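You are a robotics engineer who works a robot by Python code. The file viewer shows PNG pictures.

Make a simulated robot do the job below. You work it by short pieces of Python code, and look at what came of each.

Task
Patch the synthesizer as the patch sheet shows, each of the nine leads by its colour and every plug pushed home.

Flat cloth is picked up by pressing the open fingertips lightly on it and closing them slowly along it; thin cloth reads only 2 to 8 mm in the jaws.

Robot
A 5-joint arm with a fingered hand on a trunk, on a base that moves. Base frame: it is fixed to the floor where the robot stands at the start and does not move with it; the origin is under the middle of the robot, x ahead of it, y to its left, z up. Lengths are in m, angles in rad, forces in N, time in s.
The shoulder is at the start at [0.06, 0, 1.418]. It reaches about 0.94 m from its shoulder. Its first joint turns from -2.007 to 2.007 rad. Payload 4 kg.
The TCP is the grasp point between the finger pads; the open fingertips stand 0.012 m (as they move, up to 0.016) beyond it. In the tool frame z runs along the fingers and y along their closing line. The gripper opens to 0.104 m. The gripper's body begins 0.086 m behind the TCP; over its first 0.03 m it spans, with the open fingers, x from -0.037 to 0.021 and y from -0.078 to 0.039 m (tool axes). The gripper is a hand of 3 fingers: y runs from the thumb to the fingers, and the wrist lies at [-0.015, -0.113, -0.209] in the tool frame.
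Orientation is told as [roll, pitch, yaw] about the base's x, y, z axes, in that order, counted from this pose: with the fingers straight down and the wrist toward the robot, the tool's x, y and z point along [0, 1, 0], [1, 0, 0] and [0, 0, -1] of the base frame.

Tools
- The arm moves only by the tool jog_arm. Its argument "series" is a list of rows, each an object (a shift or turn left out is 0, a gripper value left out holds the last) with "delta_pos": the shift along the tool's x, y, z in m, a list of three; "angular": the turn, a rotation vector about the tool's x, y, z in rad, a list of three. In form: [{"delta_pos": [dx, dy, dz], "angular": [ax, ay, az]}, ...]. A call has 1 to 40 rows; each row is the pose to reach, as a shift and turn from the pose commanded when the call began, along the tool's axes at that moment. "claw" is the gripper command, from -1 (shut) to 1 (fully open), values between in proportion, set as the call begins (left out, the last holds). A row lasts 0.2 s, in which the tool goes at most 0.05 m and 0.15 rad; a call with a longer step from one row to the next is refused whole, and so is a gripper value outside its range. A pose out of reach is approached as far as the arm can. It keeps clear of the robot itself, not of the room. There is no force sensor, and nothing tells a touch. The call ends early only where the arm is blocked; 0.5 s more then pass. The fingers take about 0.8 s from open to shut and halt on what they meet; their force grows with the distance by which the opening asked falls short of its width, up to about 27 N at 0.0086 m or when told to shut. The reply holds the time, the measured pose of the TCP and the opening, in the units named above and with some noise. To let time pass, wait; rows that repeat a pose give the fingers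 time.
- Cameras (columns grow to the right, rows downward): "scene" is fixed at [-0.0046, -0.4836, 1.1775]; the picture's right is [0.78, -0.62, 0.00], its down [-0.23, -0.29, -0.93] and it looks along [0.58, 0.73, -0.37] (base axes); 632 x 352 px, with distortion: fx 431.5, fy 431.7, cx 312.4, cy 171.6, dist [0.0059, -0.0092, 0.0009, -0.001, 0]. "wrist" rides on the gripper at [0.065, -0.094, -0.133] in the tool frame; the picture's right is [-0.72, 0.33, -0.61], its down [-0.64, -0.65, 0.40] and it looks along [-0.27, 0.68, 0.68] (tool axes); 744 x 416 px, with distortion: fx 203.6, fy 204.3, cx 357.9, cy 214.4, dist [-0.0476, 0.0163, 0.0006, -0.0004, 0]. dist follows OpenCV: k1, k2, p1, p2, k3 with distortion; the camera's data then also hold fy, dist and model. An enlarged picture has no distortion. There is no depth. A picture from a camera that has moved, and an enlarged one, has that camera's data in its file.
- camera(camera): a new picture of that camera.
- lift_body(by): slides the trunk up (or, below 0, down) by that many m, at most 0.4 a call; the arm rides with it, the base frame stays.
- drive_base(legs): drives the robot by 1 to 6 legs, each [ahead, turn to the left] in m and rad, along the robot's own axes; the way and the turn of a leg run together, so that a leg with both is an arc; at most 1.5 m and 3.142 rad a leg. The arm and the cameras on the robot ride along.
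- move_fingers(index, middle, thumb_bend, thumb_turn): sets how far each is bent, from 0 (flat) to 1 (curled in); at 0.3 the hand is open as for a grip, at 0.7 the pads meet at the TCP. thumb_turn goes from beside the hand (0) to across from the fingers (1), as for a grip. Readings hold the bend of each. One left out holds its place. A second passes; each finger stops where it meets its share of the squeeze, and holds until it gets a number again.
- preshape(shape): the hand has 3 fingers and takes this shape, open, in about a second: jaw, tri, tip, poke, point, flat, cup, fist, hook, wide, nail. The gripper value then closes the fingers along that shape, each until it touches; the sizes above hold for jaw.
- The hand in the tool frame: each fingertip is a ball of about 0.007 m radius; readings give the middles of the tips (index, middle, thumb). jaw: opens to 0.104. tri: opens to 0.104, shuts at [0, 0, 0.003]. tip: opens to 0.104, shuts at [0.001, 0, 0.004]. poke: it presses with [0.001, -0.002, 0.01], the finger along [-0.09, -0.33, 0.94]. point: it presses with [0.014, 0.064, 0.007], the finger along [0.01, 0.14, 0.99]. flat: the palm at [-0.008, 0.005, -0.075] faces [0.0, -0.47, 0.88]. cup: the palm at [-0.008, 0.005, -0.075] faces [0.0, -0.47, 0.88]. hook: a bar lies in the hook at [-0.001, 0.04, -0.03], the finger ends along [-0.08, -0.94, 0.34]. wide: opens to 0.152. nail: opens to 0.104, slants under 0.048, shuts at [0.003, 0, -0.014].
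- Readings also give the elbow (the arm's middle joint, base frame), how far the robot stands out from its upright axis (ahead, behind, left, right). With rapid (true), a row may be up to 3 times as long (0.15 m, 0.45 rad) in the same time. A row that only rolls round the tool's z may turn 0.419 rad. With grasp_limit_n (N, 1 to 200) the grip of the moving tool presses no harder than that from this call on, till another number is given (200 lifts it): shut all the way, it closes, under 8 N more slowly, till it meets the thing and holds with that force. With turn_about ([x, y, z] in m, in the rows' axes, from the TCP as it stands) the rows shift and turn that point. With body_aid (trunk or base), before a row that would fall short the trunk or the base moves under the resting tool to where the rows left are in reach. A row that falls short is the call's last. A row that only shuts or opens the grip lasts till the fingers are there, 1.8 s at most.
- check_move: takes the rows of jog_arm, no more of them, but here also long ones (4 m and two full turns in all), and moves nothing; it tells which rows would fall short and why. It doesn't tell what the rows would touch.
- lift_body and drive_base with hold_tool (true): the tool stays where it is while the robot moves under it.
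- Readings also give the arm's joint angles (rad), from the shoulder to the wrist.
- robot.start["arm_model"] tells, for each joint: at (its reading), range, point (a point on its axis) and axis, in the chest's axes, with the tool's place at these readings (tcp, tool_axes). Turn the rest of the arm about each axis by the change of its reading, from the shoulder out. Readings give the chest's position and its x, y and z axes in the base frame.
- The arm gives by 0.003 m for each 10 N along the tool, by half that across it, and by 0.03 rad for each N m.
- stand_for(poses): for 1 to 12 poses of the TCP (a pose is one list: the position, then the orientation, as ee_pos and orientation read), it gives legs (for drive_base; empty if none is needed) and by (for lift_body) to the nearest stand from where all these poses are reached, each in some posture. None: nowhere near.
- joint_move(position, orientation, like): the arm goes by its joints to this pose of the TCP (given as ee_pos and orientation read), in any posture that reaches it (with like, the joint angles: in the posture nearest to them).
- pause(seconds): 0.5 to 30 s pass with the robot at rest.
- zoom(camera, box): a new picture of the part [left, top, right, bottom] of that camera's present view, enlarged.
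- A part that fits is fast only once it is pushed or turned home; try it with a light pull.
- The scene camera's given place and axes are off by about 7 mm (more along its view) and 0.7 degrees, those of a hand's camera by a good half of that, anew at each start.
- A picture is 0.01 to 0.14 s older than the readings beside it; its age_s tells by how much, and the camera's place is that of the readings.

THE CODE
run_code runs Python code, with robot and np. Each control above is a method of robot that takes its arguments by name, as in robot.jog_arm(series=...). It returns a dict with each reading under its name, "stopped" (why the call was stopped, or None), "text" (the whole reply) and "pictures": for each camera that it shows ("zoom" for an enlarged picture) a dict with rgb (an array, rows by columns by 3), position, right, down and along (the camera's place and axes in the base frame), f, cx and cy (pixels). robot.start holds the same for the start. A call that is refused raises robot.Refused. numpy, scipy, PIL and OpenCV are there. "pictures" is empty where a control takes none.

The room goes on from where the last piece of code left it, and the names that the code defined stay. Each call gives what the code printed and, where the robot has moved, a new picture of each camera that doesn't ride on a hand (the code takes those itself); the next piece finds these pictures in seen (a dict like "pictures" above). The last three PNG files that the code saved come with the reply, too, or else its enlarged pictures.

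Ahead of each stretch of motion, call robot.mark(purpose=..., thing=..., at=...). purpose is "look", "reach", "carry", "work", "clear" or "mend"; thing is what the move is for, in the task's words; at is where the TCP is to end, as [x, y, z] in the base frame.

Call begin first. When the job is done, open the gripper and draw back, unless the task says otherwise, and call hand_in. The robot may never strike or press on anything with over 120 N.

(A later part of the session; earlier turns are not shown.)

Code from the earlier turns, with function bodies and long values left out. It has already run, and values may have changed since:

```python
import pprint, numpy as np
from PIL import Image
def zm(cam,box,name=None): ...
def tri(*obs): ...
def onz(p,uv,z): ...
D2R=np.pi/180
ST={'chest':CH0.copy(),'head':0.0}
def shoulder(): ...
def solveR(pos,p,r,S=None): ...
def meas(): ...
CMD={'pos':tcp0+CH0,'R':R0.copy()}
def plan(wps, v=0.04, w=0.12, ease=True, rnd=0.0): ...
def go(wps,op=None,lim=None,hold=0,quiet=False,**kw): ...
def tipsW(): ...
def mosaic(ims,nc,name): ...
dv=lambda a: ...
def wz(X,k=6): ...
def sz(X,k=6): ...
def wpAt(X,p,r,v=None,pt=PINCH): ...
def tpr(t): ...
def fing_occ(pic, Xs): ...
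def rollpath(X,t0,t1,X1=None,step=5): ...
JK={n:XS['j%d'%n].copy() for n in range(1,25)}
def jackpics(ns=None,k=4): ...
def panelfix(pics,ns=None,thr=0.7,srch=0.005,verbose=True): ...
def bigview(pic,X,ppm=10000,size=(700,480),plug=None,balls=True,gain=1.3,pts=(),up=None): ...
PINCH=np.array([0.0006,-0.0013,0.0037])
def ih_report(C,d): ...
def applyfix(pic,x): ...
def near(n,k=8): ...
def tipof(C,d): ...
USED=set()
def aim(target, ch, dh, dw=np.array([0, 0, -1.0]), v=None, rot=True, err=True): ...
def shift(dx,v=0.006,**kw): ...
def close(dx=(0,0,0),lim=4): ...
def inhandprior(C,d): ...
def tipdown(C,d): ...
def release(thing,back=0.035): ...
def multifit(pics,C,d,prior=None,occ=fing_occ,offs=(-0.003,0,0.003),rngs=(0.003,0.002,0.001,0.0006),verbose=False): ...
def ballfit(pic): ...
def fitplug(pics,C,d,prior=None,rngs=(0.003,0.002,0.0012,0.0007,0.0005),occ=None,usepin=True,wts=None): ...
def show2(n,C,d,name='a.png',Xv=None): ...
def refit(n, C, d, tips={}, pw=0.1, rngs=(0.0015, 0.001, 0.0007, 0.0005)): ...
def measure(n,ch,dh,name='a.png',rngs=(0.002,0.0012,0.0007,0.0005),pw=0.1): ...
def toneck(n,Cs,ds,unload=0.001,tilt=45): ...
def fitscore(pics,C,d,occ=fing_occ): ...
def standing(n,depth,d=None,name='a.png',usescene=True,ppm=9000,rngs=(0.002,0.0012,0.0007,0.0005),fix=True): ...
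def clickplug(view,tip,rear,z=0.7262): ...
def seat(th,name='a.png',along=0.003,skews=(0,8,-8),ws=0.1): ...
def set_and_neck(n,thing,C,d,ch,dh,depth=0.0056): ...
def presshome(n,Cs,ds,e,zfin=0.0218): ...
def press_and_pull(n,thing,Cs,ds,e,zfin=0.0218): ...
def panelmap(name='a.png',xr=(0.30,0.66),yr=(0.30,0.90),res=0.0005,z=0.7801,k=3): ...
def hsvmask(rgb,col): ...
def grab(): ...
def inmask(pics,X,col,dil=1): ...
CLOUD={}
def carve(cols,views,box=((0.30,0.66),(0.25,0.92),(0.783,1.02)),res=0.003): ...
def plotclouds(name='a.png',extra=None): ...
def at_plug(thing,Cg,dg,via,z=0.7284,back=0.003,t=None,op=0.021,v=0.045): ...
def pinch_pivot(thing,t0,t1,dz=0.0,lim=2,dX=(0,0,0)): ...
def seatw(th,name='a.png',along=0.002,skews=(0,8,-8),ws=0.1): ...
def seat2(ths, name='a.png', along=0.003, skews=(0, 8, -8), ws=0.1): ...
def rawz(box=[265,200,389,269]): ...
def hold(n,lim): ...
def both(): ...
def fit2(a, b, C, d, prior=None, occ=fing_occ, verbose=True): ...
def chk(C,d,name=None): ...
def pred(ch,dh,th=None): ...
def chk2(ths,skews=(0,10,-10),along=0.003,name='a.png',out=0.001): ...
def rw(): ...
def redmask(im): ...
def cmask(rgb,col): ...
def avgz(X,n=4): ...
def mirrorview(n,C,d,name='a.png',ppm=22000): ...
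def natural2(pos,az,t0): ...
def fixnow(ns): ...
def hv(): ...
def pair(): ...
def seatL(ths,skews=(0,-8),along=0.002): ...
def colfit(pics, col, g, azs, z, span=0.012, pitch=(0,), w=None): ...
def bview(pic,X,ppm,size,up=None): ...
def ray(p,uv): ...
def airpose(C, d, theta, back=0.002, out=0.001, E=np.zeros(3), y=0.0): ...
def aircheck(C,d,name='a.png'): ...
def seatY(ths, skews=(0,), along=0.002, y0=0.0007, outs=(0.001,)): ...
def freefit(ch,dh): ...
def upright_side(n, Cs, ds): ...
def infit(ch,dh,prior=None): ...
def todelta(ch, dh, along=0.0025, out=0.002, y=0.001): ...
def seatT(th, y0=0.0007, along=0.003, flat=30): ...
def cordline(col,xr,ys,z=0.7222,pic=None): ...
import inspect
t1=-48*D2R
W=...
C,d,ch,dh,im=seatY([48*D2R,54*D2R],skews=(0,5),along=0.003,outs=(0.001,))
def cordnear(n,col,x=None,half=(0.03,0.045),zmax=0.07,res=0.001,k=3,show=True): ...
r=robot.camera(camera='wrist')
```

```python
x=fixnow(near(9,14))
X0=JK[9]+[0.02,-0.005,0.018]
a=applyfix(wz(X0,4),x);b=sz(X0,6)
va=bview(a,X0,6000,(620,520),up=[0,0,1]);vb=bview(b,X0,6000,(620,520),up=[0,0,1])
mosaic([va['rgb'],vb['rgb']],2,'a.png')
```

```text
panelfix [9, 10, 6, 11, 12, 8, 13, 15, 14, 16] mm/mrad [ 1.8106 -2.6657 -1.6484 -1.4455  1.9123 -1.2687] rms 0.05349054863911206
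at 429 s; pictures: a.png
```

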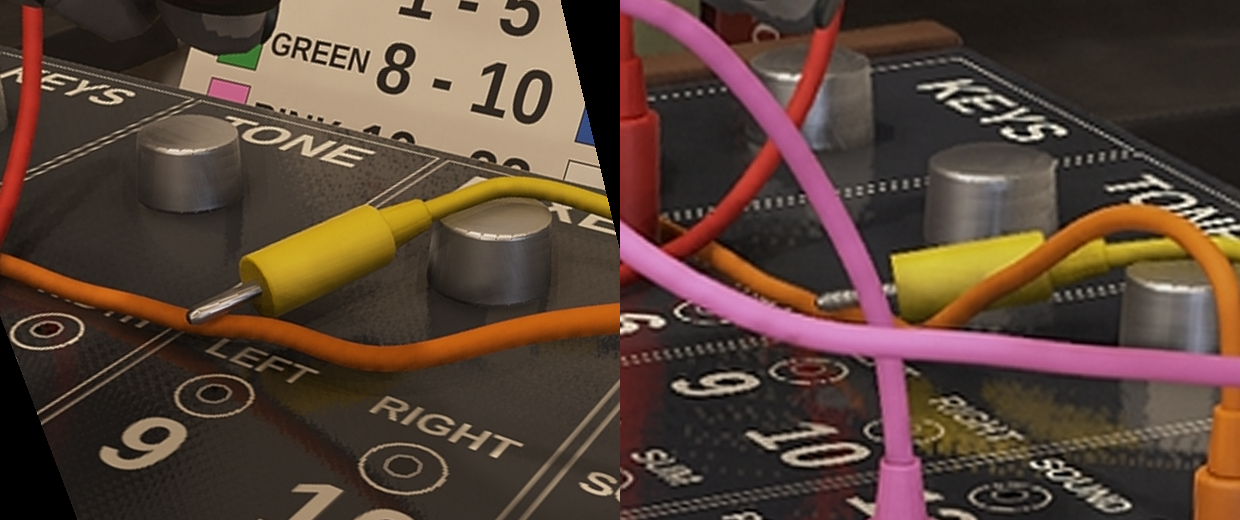

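```python
tip,e1=tri((va,(189,319)),(vb,(818-620,302)));nk,e2=tri((va,(430,210)),(vb,(1106-620,253)))
print(tip,e1,nk,e2,np.linalg.norm(tip-nk))
d=(tip-nk)/np.linalg.norm(tip-nk);C=(tip+nk)/2-d*0.00125
Cy,dy=multifit([a,b],C,d,occ=lambda p,X:np.zeros(len(X),bool),verbose=True)
print(Cy,dy,tipof(Cy,dy),'az',np.arctan2(dy[1],dy[0])/D2R,'pitch',np.arcsin(dy[2])/D2R,fitscore([a],Cy,dy),fitscore([b],Cy,dy))
S=shoulder();print('alpha',np.arctan2(Cy[1]-S[1],Cy[0]-S[0])/D2R)
for nm,uv in (('knob1',(490,216)),('knob2',(189,132))): print(nm,onz(va,uv,0.7961))
mosaic([bigview(p,Cy,8000,(620,520),plug=(Cy,dy),up=[0,0,1],balls=False) for p in (a,b)],2,'a.png')
```

```text
[0.509  0.6679 0.7882] [np.float64(0.00010220218746673653), np.float64(0.0001022021874668778)] [0.5531 0.6477 0.7971] [np.float64(0.0002766214691386579), np.float64(0.00027662146913856226)] 0.04928720340024497
0.82 [0.5328 0.6584 0.7924] 159.61552074777526 -8.10554119791202
0.819 [0.5329 0.6585 0.7923] 158.30878974055037 -8.85666192267757
0.813 [0.5329 0.6585 0.7923] 157.76634309592916 -9.153261421074054
[0.5328 0.6584 0.7924] [-0.928   0.3448 -0.141 ] [0.5085 0.6674 0.7887] az 159.61552074777526 pitch -8.10554119791202 0.8862168739215601 0.7448436970791583
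alpha 49.7283589469389
knob1 [0.5597 0.6389 0.7961]
knob2 [0.56   0.7112 0.7961]
at 429 s; pictures: a.png
```

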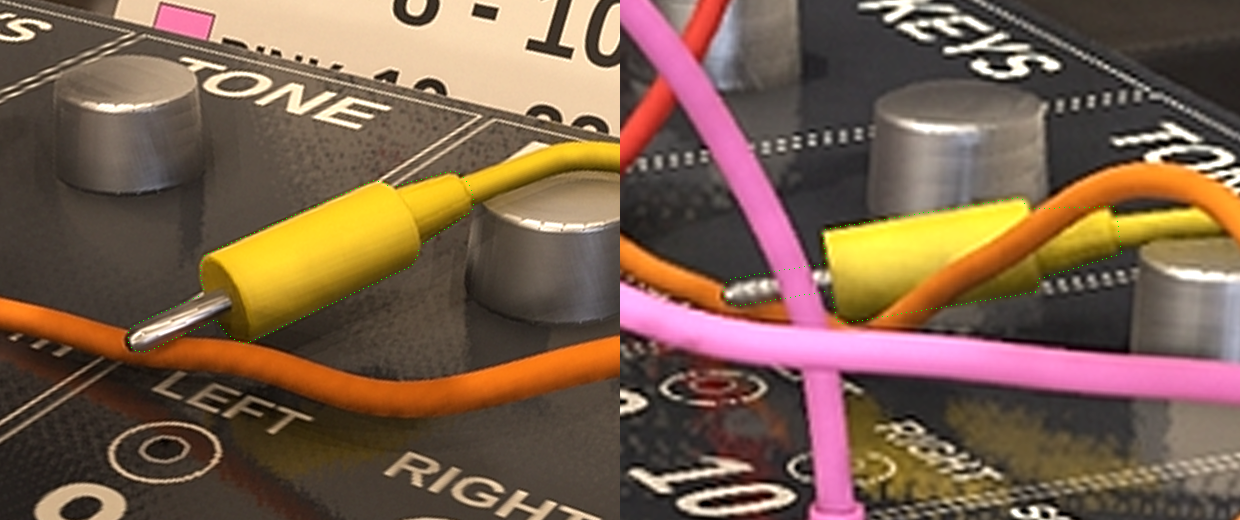

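```python
import time
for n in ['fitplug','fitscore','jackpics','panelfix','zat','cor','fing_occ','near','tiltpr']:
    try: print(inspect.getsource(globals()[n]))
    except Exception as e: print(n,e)
t=time.time();P,R=meas();print('meas',time.time()-t)
ns=[m for m in near(9,14) if m not in USED]
t=time.time();pics=jackpics(ns,4);print('jackpics',len(pics),time.time()-t)
t=time.time();ST['P0']=P.copy();x,ob=panelfix(pics,ns,thr=0.62);print('panelfix',time.time()-t)
t=time.time();a_=wz(Cy,6);print('wz',time.time()-t)
t=time.time();b_=sz(Cy,6);print('sz',time.time()-t)
t=time.time();fitplug([a,b],Cy,dy,occ=fing_occ,rngs=(0.002,0.0012,0.0007,0.0005));print('fit',time.time()-t)
```

```text
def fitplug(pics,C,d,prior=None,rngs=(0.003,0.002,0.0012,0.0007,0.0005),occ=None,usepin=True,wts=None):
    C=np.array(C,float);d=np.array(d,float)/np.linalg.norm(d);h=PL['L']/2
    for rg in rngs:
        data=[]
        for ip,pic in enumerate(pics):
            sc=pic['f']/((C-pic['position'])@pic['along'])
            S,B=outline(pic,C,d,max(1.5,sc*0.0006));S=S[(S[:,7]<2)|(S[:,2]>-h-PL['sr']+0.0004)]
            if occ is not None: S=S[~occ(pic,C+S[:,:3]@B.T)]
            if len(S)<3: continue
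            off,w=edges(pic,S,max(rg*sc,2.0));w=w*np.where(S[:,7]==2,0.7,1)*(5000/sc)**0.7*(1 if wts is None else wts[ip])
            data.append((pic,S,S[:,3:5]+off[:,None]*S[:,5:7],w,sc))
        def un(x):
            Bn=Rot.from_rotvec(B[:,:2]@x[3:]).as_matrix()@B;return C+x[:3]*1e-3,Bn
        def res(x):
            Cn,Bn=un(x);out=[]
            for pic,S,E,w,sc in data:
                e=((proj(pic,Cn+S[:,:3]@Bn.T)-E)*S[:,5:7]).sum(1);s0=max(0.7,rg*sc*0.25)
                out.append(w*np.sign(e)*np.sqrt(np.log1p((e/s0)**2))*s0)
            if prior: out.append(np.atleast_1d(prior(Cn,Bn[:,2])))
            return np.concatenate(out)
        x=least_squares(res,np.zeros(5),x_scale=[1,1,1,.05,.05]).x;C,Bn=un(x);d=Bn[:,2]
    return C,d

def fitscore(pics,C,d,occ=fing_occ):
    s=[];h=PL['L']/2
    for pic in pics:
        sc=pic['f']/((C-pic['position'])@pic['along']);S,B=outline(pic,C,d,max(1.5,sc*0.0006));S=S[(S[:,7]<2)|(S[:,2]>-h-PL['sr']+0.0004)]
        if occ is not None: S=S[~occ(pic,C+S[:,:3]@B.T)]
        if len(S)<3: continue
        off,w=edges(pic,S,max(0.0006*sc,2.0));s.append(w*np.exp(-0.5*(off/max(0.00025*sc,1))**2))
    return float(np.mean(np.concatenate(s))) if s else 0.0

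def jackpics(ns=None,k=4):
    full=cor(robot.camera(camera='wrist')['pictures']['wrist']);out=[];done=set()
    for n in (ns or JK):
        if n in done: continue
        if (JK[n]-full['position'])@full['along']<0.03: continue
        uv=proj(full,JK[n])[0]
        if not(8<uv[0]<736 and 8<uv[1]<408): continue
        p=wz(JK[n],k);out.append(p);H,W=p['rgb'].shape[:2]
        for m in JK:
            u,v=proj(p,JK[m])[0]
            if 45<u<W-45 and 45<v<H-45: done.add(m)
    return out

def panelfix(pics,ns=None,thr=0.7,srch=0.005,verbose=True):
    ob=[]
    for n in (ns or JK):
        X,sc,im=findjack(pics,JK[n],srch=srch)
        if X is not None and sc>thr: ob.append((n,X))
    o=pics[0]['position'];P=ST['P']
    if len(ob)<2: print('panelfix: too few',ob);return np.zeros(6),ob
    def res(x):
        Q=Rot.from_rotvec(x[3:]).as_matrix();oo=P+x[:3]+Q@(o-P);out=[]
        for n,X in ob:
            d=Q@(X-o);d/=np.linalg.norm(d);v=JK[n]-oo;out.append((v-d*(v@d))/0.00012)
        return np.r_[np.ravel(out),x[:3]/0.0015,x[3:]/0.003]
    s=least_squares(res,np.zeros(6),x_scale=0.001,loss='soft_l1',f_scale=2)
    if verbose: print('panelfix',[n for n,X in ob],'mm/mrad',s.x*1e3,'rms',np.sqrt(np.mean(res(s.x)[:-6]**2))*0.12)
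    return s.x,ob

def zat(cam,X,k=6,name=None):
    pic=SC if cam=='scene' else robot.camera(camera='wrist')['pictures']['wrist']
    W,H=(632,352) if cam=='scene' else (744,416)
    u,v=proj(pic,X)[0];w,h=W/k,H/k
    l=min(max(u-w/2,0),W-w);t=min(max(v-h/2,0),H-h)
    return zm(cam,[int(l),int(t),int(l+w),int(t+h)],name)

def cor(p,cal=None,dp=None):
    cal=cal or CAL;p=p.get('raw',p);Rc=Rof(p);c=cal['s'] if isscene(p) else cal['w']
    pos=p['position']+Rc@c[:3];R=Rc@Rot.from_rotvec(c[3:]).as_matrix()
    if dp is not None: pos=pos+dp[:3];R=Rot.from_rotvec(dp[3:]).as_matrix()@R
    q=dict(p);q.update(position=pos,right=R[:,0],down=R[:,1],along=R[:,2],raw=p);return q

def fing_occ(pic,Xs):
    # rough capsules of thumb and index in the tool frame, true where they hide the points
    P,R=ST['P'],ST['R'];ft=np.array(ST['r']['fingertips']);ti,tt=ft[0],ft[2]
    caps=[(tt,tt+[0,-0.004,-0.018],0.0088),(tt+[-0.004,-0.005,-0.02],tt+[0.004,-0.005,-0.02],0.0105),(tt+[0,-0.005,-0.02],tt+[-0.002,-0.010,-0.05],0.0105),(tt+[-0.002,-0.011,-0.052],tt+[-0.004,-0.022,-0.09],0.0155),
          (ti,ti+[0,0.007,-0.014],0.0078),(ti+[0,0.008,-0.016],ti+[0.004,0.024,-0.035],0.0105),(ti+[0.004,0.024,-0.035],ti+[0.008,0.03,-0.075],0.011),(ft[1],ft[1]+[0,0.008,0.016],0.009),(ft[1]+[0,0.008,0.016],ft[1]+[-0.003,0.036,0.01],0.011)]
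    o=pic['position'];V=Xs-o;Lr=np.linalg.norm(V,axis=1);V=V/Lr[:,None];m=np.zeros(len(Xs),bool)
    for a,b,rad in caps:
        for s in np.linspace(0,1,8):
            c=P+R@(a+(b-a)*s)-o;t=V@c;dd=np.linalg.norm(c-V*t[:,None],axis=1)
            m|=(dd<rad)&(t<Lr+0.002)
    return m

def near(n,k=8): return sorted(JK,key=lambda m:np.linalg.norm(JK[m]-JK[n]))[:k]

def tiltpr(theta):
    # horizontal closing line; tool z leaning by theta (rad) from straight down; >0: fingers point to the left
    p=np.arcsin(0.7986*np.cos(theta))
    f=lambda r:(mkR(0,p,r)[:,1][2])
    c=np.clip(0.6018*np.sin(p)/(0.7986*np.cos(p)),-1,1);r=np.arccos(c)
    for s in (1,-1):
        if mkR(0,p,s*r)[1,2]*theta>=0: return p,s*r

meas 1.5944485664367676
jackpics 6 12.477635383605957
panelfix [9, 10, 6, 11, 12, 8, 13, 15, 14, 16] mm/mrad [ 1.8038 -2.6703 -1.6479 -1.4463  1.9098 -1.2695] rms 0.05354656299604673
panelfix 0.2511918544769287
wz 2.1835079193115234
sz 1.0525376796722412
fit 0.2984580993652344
at 429 s; pictures: 2037_zoom.png, 2039_zoom.png, 2040_zoom.png
```

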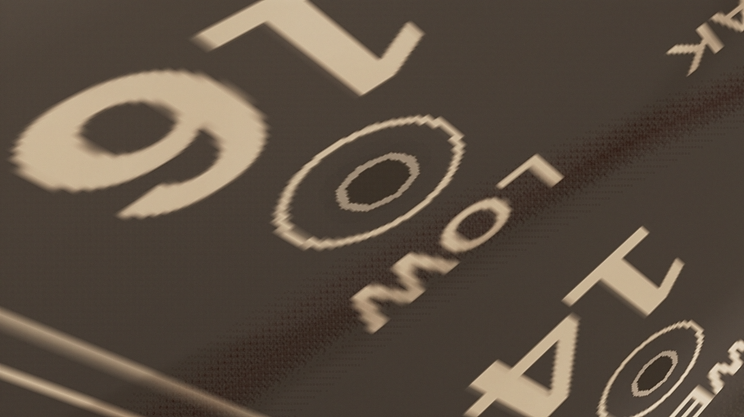

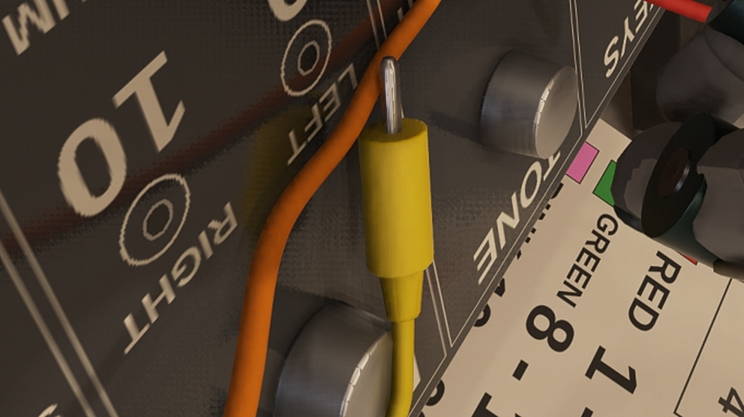

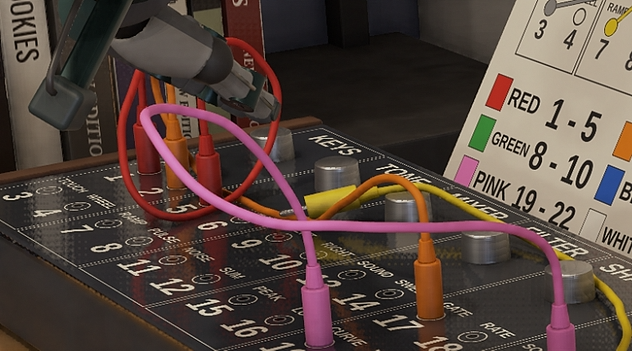

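```python
x=fixnow(near(9,14))
vw,vs=grab();vw=[applyfix(p,x) for p in vw]
vs=[sz(np.array([0.48,0.72,0.84]),4),sz(np.array([0.47,0.48,0.84]),4),sz(np.array([0.50,0.36,0.77]),4)]
vw+= [applyfix(wz(np.array([0.48,0.72,0.83]),3),x)]
carve(['red','yellow','orange'],[vw,vs],res=0.0025)
plotclouds('a.png',extra=np.array(tipsW()))
print(tipsW())
g=CLOUD['red'];ti=tipsW()[0];D=np.linalg.norm(g-ti,axis=1);print(D.min(),g[D.argmin()])
```

```text
panelfix [9, 10, 6, 11, 12, 8, 13, 15, 14, 16] mm/mrad [ 1.8107 -2.6656 -1.6486 -1.446   1.9125 -1.2658] rms 0.053572070171861864
[array([0.4943, 0.6682, 0.8478]), array([0.4615, 0.6492, 0.8939]), array([0.4964, 0.6458, 0.8488])]
0.02014952232490415 [0.475 0.665 0.843]
at 429 s; pictures: a.png
```

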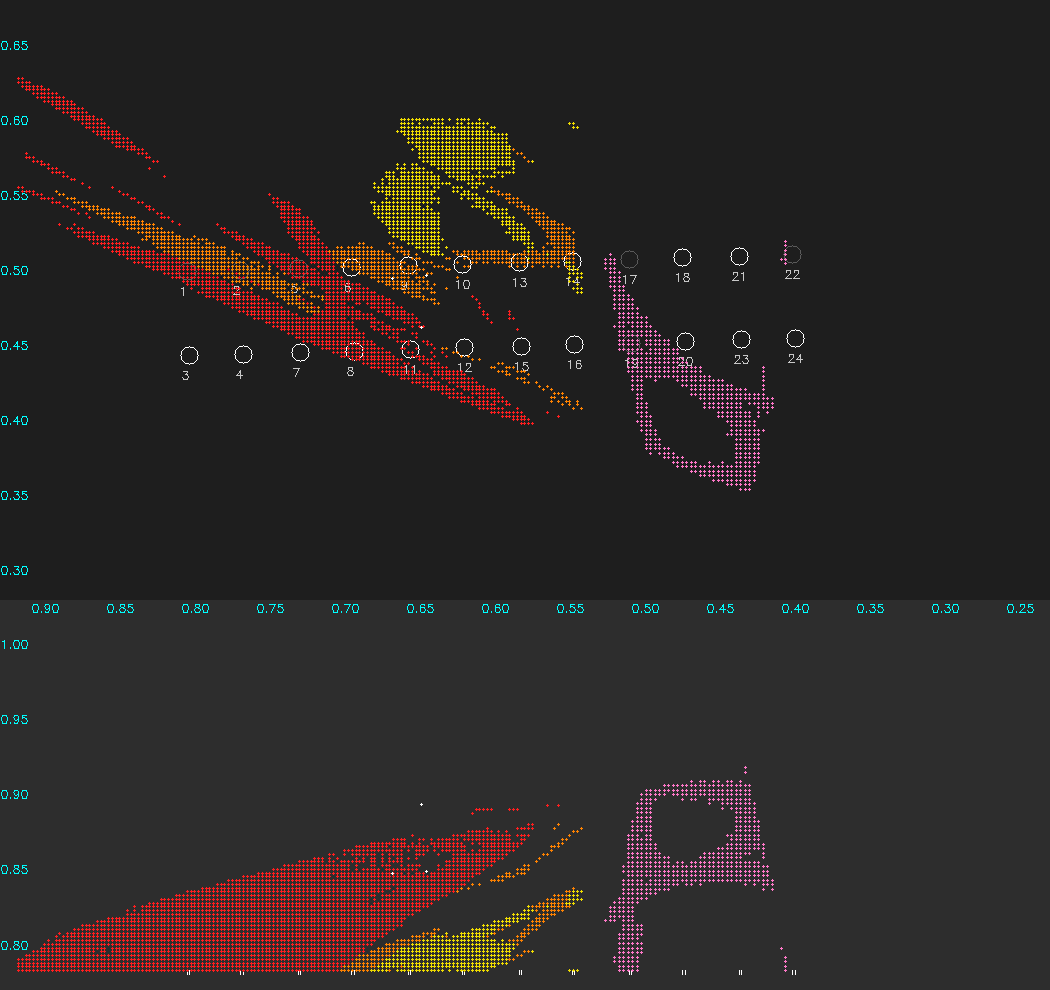

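```python
Ec=ST['P']-CMD['pos'];print(Ec)
Xg=Cy-0.002*dy+[0,0,0.0003]-Ec
az=np.arctan2(dy[1],dy[0]);tn=natural2(Xg,az,-0.3);print(tn/D2R)
X0=CMD['pos']+CMD['R']@PINCH
W=[wpAt(Xg+[-0.008,0,0.030],*tpr(tn),0.03),wpAt(Xg+[0,0,0.010],*tpr(tn),0.02),wpAt(Xg,*tpr(tn),0.008)]
for w_ in W:
    R=solveR(*w_[:3])[0];print(np.round(w_[0],3),'cam',np.round(w_[0]+R@np.array([0.065,-0.094,-0.133]),3),'knuckle',np.round(w_[0]+R@np.array([0.008,0.035,-0.06]),3))
robot.mark(purpose='mend',thing='yellow lead, fallen left plug',at=[float(v) for v in W[-1][0]])
r=go(W,op=0.022,lim=4,w=0.11,rnd=0.5)
x=fixnow(near(9,14))
a=applyfix(wz(Cy,6),x);b=sz(Cy,6)
C,d=multifit([a,b],Cy,dy);print(C,d,fitscore([a],C,d),fitscore([b],C,d));ch,dh=ih_report(C,d)
mosaic([bigview(p,C,8000,(620,520),plug=(C,d)) for p in (a,b)],2,'a.png')
```

```text
[ 0.0012 -0.0007 -0.0009]
-15.746030949162236
[0.525 0.659 0.828] cam [0.4   0.604 0.938] knuckle [0.514 0.7   0.883]
[0.533 0.659 0.808] cam [0.407 0.605 0.918] knuckle [0.522 0.7   0.863]
[0.533 0.659 0.798] cam [0.407 0.605 0.908] knuckle [0.522 0.7   0.853]
t 431.6 stopped None open 0.0204 bend [0.61, 0.93, 0.62, 1.0] chest [0.043, 0.1537, 1.2817]
 cmd [0.5326 0.659  0.7975] meas [0.5325 0.66   0.796 ] err mm [-0.071   1.0017 -1.5578] rot mrad [2.8417 1.9649 1.0927] ee-meas [-1.6351  0.3829  1.7472]
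 tips [[0.0002, 0.0175, 0.0039], [-0.0088, -0.0036, -0.0463], [-0.0001, -0.0192, 0.0027]]
panelfix [9, 10, 6, 11, 12, 8, 13, 15, 7, 4] mm/mrad [ 1.3232 -3.0454  0.3103 -1.7588  1.0528 -2.1759] rms 0.06534757838866612
[0.5327 0.6584 0.7924] [-0.909   0.3807 -0.1698] 0.9435388571892659 0.7063980243682321
in hand: theta 95.8 skew 2.3 along 2.1 out -0.2 y 2.2
at 432 s; pictures: scene, a.png
```

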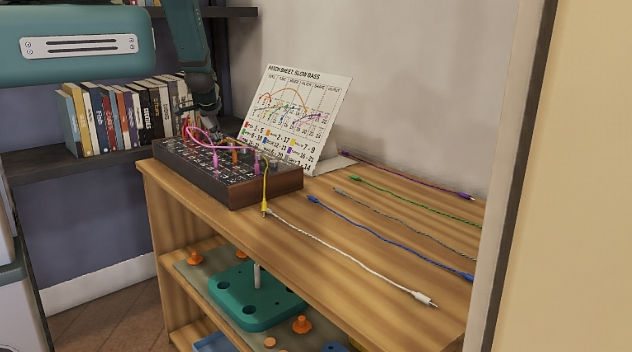

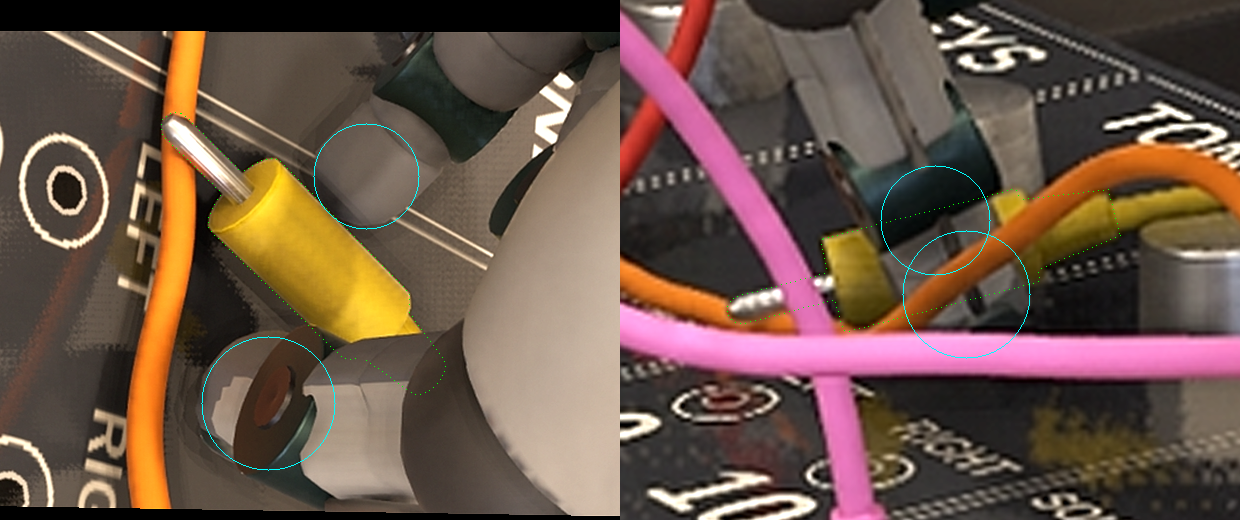

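```python
Ec=ST['P']-CMD['pos'];K=np.array([0.5597,0.6389,0])
r=close(CMD['R'][:,1]*0.0012,lim=2)
W=[];tl=tn
for s in np.linspace(0,1,11)[1:]:
    azs=(158-53*s)*D2R;X=K+(0.0314+0.0026*s)*dv(143-38*s);X[2]=0.7928+0.001*np.sin(np.pi*s)-0.0015*s;X=X-Ec
    tl=natural2(X,azs,tl+0.1);W.append(wpAt(X,*tpr(tl)))
print(tl/D2R,len(plan(W,v=0.02,w=0.11)))
robot.mark(purpose='mend',thing='yellow lead, left plug turned into line',at=[float(v) for v in W[-1][0]])
r=go(W,op=0,lim=2,v=0.02,w=0.11)
C,d,ch,dh,ims=chk2([40*D2R,55*D2R],skews=(0,),along=0.002)
```

```text
t 432.7 stopped None open 0.0089 bend [0.68, 0.95, 0.65, 1.0] chest [0.043, 0.1537, 1.2816]
 cmd [0.533  0.6601 0.7975] meas [0.5329 0.6624 0.7973] err mm [-0.1407  2.2913 -0.1972] rot mrad [ 2.5118  2.1059 -0.7613] ee-meas [ 0.0185 -1.5322 -0.0135]
 tips [[0.0006, 0.0092, 0.0043], [-0.008, -0.0028, -0.0503], [0.0, -0.0148, 0.0026]]
27.630039641701465 13
t 435.7 stopped None open 0.004 bend [0.66, 0.96, 0.67, 1.0] chest [0.043, 0.1537, 1.2816]
 cmd [0.5504 0.6722 0.7959] meas [0.5506 0.673  0.796 ] err mm [0.1656 0.8464 0.0441] rot mrad [-1.587   1.827  -0.0714] ee-meas [-1.6556  0.8951  0.1418]
 tips [[0.0007, 0.0091, 0.005], [-0.0079, -0.0043, -0.0504], [-0.0005, -0.0131, 0.0037]]
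score 0.94 in hand: theta 46.1 skew -8.2 along 2.4 out 1.5 y -0.7
score 0.86 in hand: theta 50.3 skew -15.7 along 2.7 out 4.4 y -0.6
joined pitch -12.8 in hand: theta 49.4 skew -10.5 along 3.2 out 4.3 y 0.6
at 436 s; pictures: scene, a.png
```

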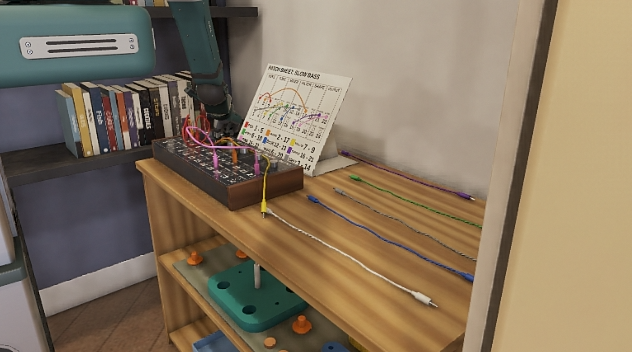

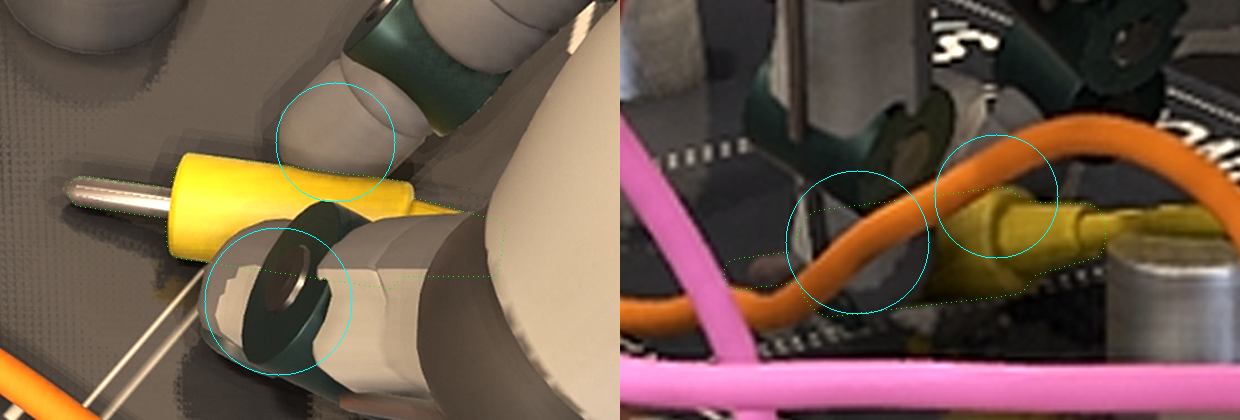

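```python
robot.mark(purpose='mend',thing='yellow lead, left plug seated anew',at=[float(v) for v in CMD['pos']+[0,0,-0.001]])
r=shift([0,0,-0.001],op=0.0158,lim=4,hold=1)
x=fixnow(near(9,14))
a=applyfix(wz(C,6),x);b=sz(C,6)
C,d,Cs_,ds_=fit2(a,b,C,d);ch,dh=ih_report(C,d)
C1,d1=multifit([a],C,d,prior=lambda C,d:[((C+d*0.0127)[2]-0.006*np.hypot(d[0],d[1])-0.7801)*3e3]);print(C1,d1,fitscore([a],C1,d1),np.arctan2(d1[1],d1[0])/D2R,np.arcsin(d1[2])/D2R);ih_report(C1,d1);print(ST['P']+ST['R']@PINCH,tipsW())
mosaic([bigview(p,C,9000,(620,520),plug=(C1,d1)) for p in (a,b)],2,'a.png')
```

```text
t 437.2 stopped None open 0.0166 bend [0.63, 0.93, 0.64, 1.0] chest [0.0431, 0.1538, 1.2817]
 cmd [0.5504 0.6722 0.7949] meas [0.5496 0.6734 0.7948] err mm [-0.7755  1.2774 -0.0945] rot mrad [-2.5353  4.1889 -0.3879] ee-meas [-1.1145  0.9641 -1.0196]
 tips [[-0.0001, 0.0152, 0.0039], [-0.008, -0.0041, -0.048], [0.0, -0.0157, 0.0031]]
panelfix [9, 10, 6, 11, 8, 13, 7, 4] mm/mrad [ 1.1673 -2.9086 -2.0977 -1.1825 -0.8112 -0.7712] rms 0.04650283347755687
view score 0.88 [0.5491 0.6724 0.7876] az 125.5 pitch -23.4
view score 0.78 [0.5512 0.6756 0.7881] az 119.7 pitch -14.4
joined [0.5489 0.672  0.7891] miss [0.6 0.6] az 130.9 pitch -12.9 tip [0.5321 0.6913 0.7832]
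in hand: theta 48.1 skew -25.4 along -0.1 out 0.7 y -0.2
[0.5479 0.6721 0.7893] [-0.622   0.7351 -0.2699] 0.9350497301026591 130.23520902465012 -15.655696330687388
in hand: theta 45.2 skew -24.4 along 0.6 out 0.4 y -0.8
[0.5489 0.6724 0.7897] [array([0.565 , 0.6761, 0.7892]), array([0.5544, 0.6412, 0.8316]), array([0.5352, 0.6679, 0.79  ])]
at 437 s; pictures: scene, a.png
```

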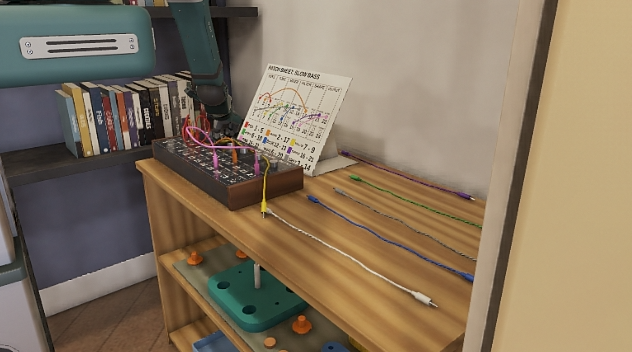

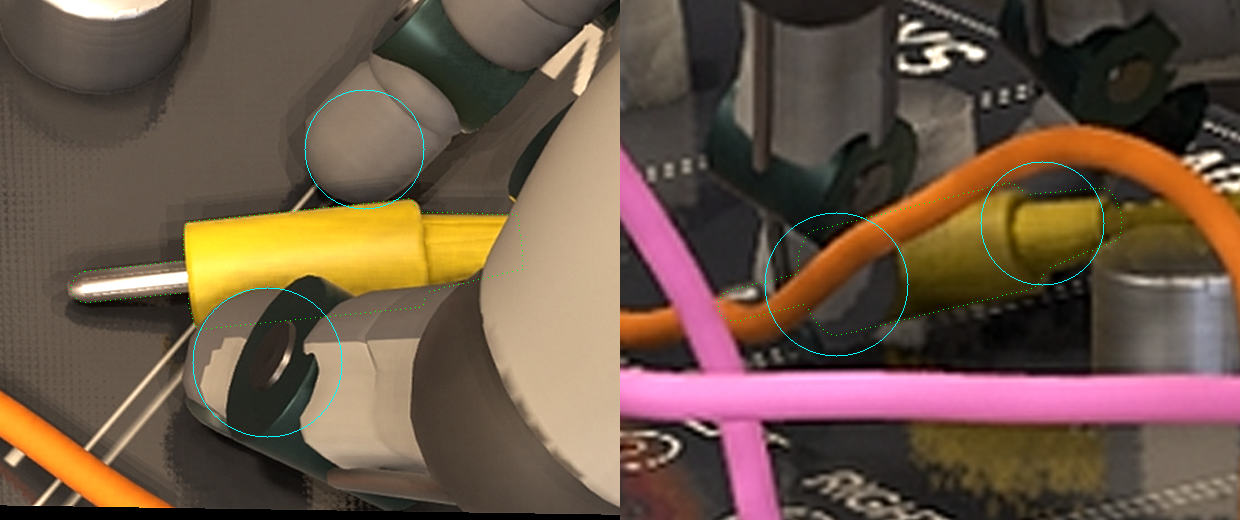

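```python
xh=CMD['R'][:,0]*[1,1,0];xh/=np.linalg.norm(xh)
dx=-0.002*xh+[0,0,0.0003]
r=close(dx,lim=2)
C,d,ch,dh,ims=chk2([45*D2R],skews=(-5,-15),along=0.002)
```

```text
t 438.3 stopped None open 0.0086 bend [0.65, 0.95, 0.67, 1.0] chest [0.0431, 0.1538, 1.2816]
 cmd [0.5509 0.6702 0.7952] meas [0.55   0.6704 0.7954] err mm [-0.8904  0.1931  0.209 ] rot mrad [-3.5494  0.5036  0.2363] ee-meas [-0.4125  0.1815 -0.8231]
 tips [[0.0014, 0.0117, 0.0045], [-0.0083, -0.0042, -0.0503], [0.0003, -0.0125, 0.0033]]
score 0.95 in hand: theta 45.0 skew -22.0 along 1.1 out 1.0 y 0.8
score 0.76 in hand: theta 44.6 skew -9.9 along -1.1 out 3.6 y 0.9
joined pitch -16.1 in hand: theta 45.2 skew -21.7 along 0.9 out 3.9 y 3.2
at 438 s; pictures: scene, a.png
```

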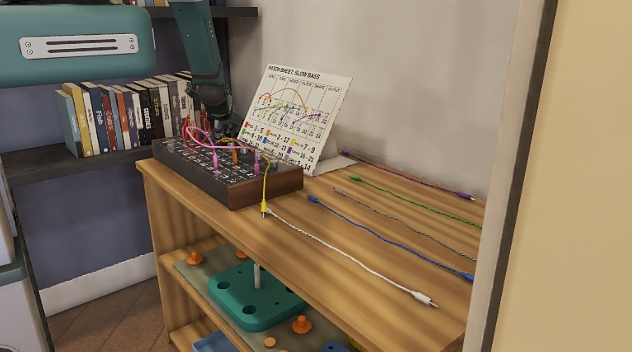

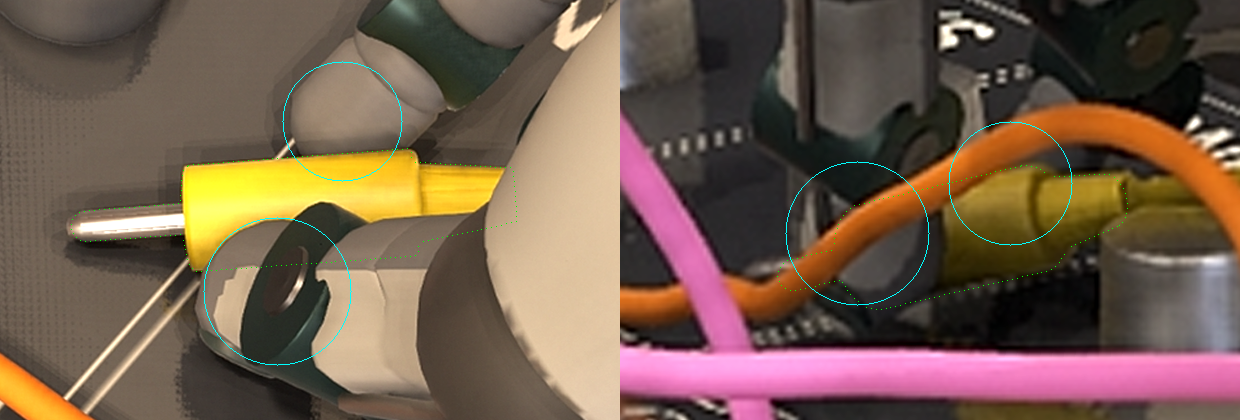

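```python
robot.mark(purpose='carry',thing='yellow lead, left plug to jack 9',at=[float(x) for x in JK[9]+[0,0,0.045]])
r=shift([0,0,0.012],v=0.008,op=0,lim=6)
C,d,ch,dh,im=seatY([45*D2R],skews=(-3,-18),along=0.001,outs=(0.001,))
b=sz(C);mosaic([im,bigview(b,C,9000,(620,420),plug=(C,d))],2,'a.png')
```

```text
t 439.3 stopped None open 0.0093 bend [0.66, 0.99, 0.67, 1.0] chest [0.043, 0.1537, 1.2816]
 cmd [0.5509 0.6702 0.8072] meas [0.5497 0.6701 0.8067] err mm [-1.2021 -0.0885 -0.5143] rot mrad [-4.7117  2.6282  0.1357] ee-meas [-0.8008  1.6631 -1.1998]
 tips [[0.0012, 0.0107, 0.0044], [-0.008, -0.0028, -0.0575], [0.0013, -0.0121, 0.003]]
score 0.91 in hand: theta 42.2 skew -12.7 along 0.9 out 0.0 y 0.6
at 439 s; pictures: scene, a.png
```

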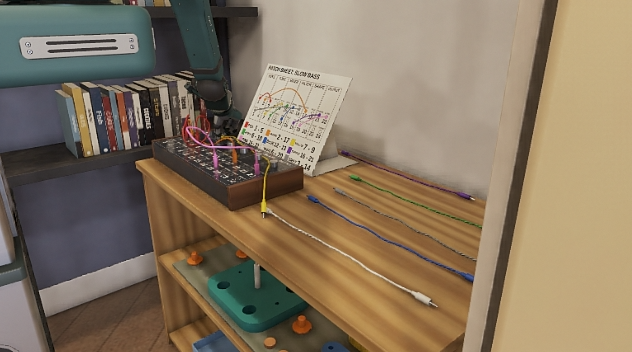

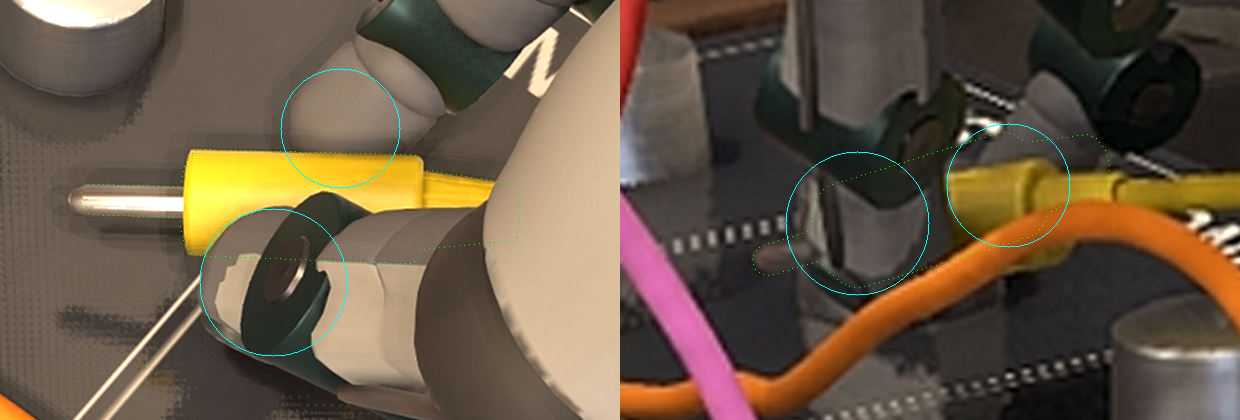

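```python
x=fixnow(near(9,14))
Xt=ST['P']+ST['R']@PINCH;a=applyfix(wz(Xt,6),x);b=sz(Xt)
res=[]
for th in (44,52,60):
  for sk in (-12,-20):
    d0=ST['R']@np.array([np.sin(th*D2R),np.tan(sk*D2R),np.cos(th*D2R)]);d0/=np.linalg.norm(d0)
    C1,d1=fitplug([a,b],Xt+0.001*d0,d0,occ=fing_occ);res.append((fitscore([a],C1,d1)+fitscore([b],C1,d1),C1,d1));print(round(res[-1][0],2),end=' ');ih_report(C1,d1)
s,C,d=max(res,key=lambda t:t[0]);ch,dh=ih_report(C,d)
mosaic([bigview(p,Xt,9000,(620,420),plug=(C,d)) for p in (a,b)],2,'a.png')
```

```text
panelfix [9, 10, 6, 11, 8, 13, 7, 4] mm/mrad [ 1.5831 -1.9155 -1.8021 -0.6468 -0.5147 -0.3927] rms 0.054104956106155774
1.69 in hand: theta 48.7 skew -17.5 along 1.0 out 0.4 y 0.9
1.69 in hand: theta 48.7 skew -17.5 along 1.0 out 0.4 y 0.9
1.69 in hand: theta 48.7 skew -17.5 along 1.0 out 0.4 y 0.9
1.69 in hand: theta 48.7 skew -17.5 along 1.0 out 0.4 y 0.9
1.13 in hand: theta 52.6 skew -11.3 along 0.3 out -1.0 y -1.3
1.53 in hand: theta 54.0 skew -20.7 along 1.0 out -0.7 y 0.1
in hand: theta 48.7 skew -17.5 along 1.0 out 0.4 y 0.9
at 439 s; pictures: a.png
```

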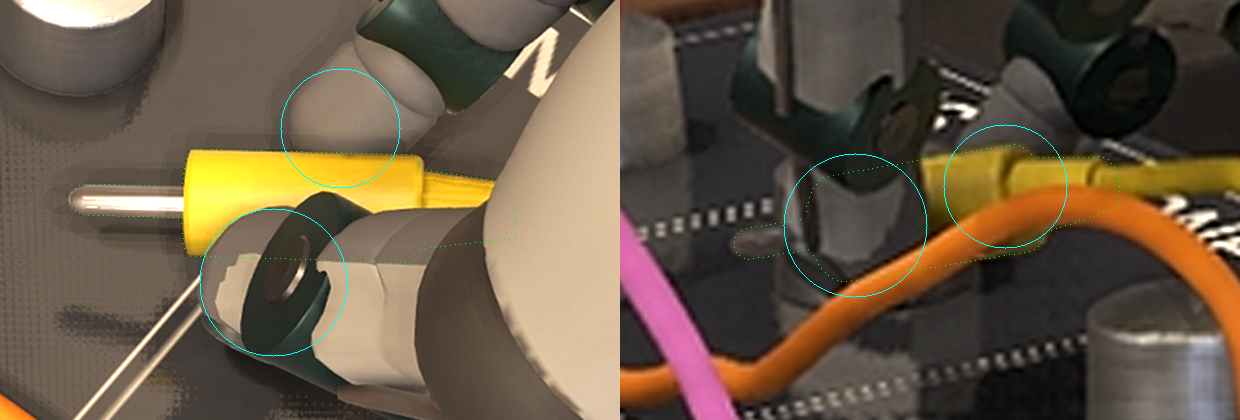

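```python
def joint2(ths,sks,along=0.001,name='a.png',x=None,n=None,k=6):
    Xt=ST['P']+ST['R']@PINCH;Xv=Xt+[0,0,-0.006]
    a=wz(Xv,k);b=sz(Xv)
    if x is not None: a=applyfix(a,x)
    res=[];pr=lambda C,d:np.array(inhandprior(C,d))*[0.1,0.0]
    for th in ths:
      for sk in sks:
        d0=ST['R']@np.array([np.sin(th*D2R),np.tan(sk*D2R),np.cos(th*D2R)]);d0/=np.linalg.norm(d0)
        C1,d1=fitplug([a,b],Xt+along*d0,d0,occ=fing_occ,prior=pr,rngs=(0.003,0.002,0.001,0.0006));res.append((fitscore([a],C1,d1)+fitscore([b],C1,d1),C1,d1))
    res.sort(key=lambda t:-t[0]);s,C,d=res[0];print('scores',[round(t[0],2) for t in res],'d',d,end=' ');ch,dh=ih_report(C,d)
    if n: print('tip-jack',(tipof(C,d)-JK[n])*1e3)
    mosaic([bigview(p,Xv,8000,(620,520),plug=(C,d),up=[0,0,1],pts=[JK[n]] if n else ()) for p in (a,b)],2,name)
    return C,d,ch,dh
X0=CMD['pos']+CMD['R']@PINCH;t0=27.6*D2R
Xm=np.array([0.532,0.657,0.828]);Xe=np.array([0.498,0.658,0.837])
W=rollpath(X0,t0,-10*D2R,Xm)+rollpath(Xm,-10*D2R,-48*D2R,Xe)
r=go(W,v=0.03,w=0.11,quiet=True);print(r['t'],r['opening'],r['fingertips'])
x=fixnow(near(9,6))
C,d,ch,dh=joint2([46,56],[-15,0],x=x,n=9)
```

```text
443.7 0.0079 [[0.0012, 0.0107, 0.0044], [-0.0079, -0.0025, -0.0595], [-0.0003, -0.0103, 0.0031]]
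panelfix [9, 10, 6, 11, 12, 8] mm/mrad [ 2.6396 -1.7293 -0.6858 -0.6165  1.3618 -1.3685] rms 0.043543332892274494
scores [1.47, 1.47, 0.87, 0.84] d [-0.0465 -0.1451 -0.9883] in hand: theta 51.8 skew -7.7 along 0.5 out 0.9 y 1.0
tip-jack [-3.0979 -3.4517 29.1378]
at 444 s; pictures: scene, a.png
```

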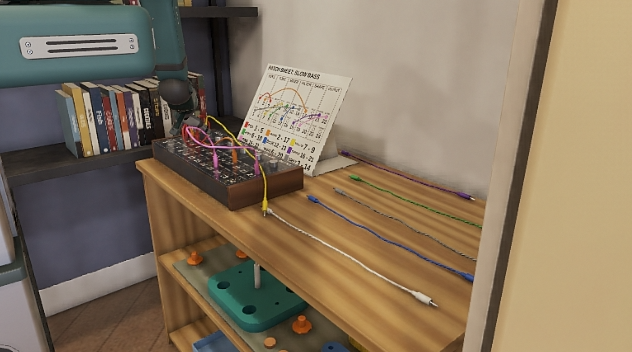

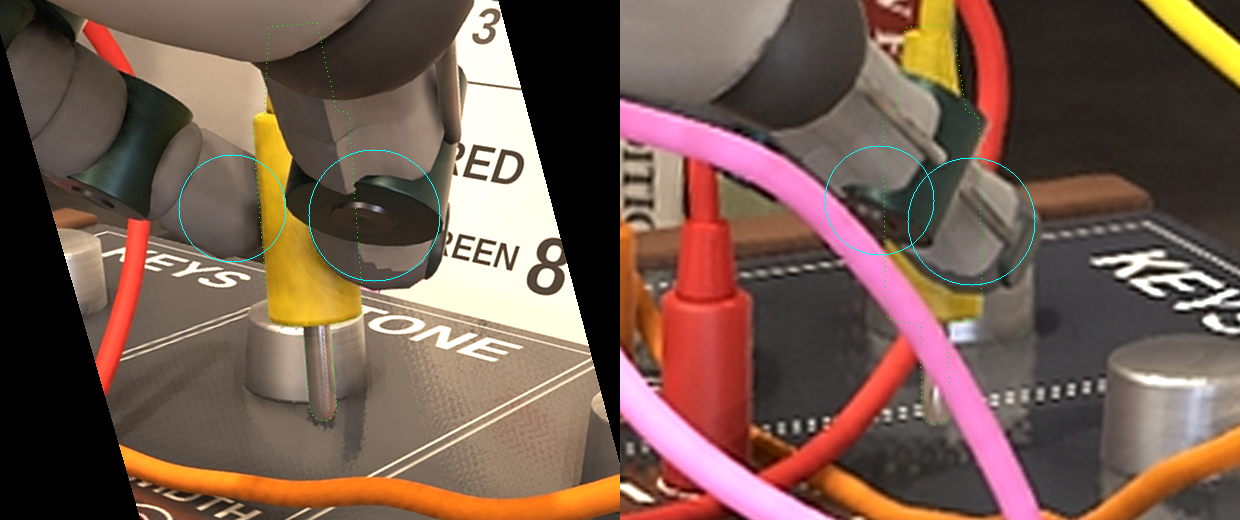

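```python
w1=aim(JK[9]+[-0.005,0,0.014],ch,dh,v=0.012);w2=aim(JK[9]+[-0.003,0,0.004],ch,dh,v=0.008);w3=aim(JK[9]+[0,0,0.003],ch,dh,v=0.006)
R=solveR(*w3[:3])[0];print('cam',w3[0]+R@np.array([0.065,-0.094,-0.133]),'y',R[:,1],'z',R[:,2])
r=go([w1,w2,w3],w=0.08,quiet=True);print(r['t'],r['opening'],r['fingertips'])
C,d,ch,dh=measure(9,ch,dh)
```

```text
cam [0.3666 0.5425 0.8315] y [-0.1317  0.9819  0.136 ] z [ 0.7698  0.1877 -0.61  ]
445.3 0.0088 [[0.0012, 0.0107, 0.0044], [-0.0079, -0.0025, -0.0595], [-0.0003, -0.0103, 0.0031]]
panelfix [9, 10, 6, 11, 12, 8, 13, 7, 4] mm/mrad [ 2.8842 -1.3359  0.4408 -0.0895 -0.6512 -0.7407] rms 0.03259237379437433
cands [(1.62, [0.3, -0.0, 3.8]), (1.62, [0.3, 0.0, 3.8]), (1.61, [0.2, -0.0, 3.8]), (1.61, [0.2, -0.0, 3.8]), (1.61, [0.1, -0.2, 3.8])]
tip-jack mm [ 0.2723 -0.0174  3.8146] d [ 0.0197 -0.0154 -0.9997] score 0.92 0.70 true-cmd [ 1.7571 -0.7292 -0.9028]
in hand: theta 50.9 skew -8.8 along -0.0 out 1.1 y 1.1
at 445 s; pictures: scene, a.png
```

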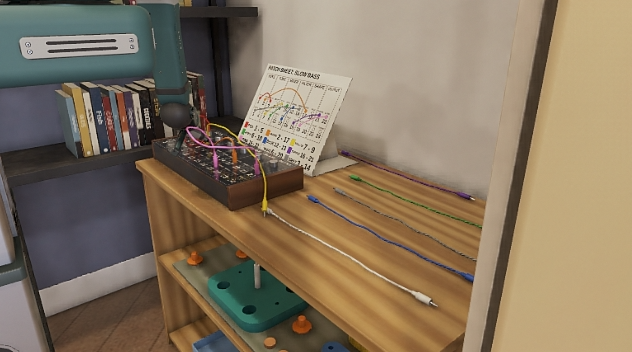

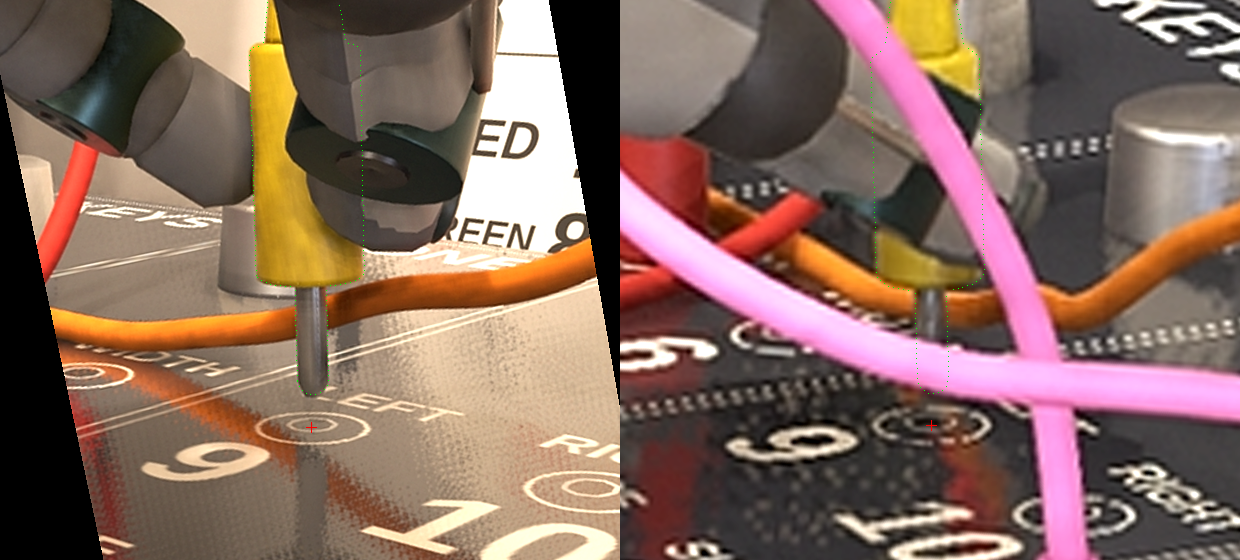

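```python
Cs,ds,e=set_and_neck(9,'yellow lead, left plug',C,d,ch,dh)
```

```text
t 446.7 stopped None open 0.0083 bend [0.66, 1.0, 0.67, 1.0] chest [0.0428, 0.1535, 1.2817]
 cmd [0.4969 0.6582 0.8045] meas [0.4956 0.6595 0.8063] err mm [-1.2694  1.3268  1.8206] rot mrad [ 1.7168 -0.4441  5.0319] ee-meas [-0.0318  0.6041 -1.7852]
 tips [[0.0012, 0.0107, 0.0044], [-0.0079, -0.0025, -0.0595], [-0.0003, -0.0103, 0.0031]]
panelfix [13, 15] mm/mrad [ 1.4407 -2.3971 -0.8062 -0.0122  2.1445 -0.8859] rms 0.045602703013587965
cands [(1.43, [3.9, 4.2, -2.5]), (1.36, [-2.0, -1.1, -3.4]), (1.35, [-2.0, -1.1, -3.5]), (1.29, [-4.2, -3.0, -3.0]), (0.87, [-1.3, 2.6, -2.8])]
tip-jack mm [ 3.9424  4.1614 -2.4502] d [ 0.2444  0.1658 -0.9554] score 0.79 0.64 true-cmd [ 0.1713 -1.0703  1.0144]
in hand: theta 36.5 skew -0.1 along 0.2 out 0.7 y 0.9
NOT IN
at 447 s; pictures: scene, b.png
```

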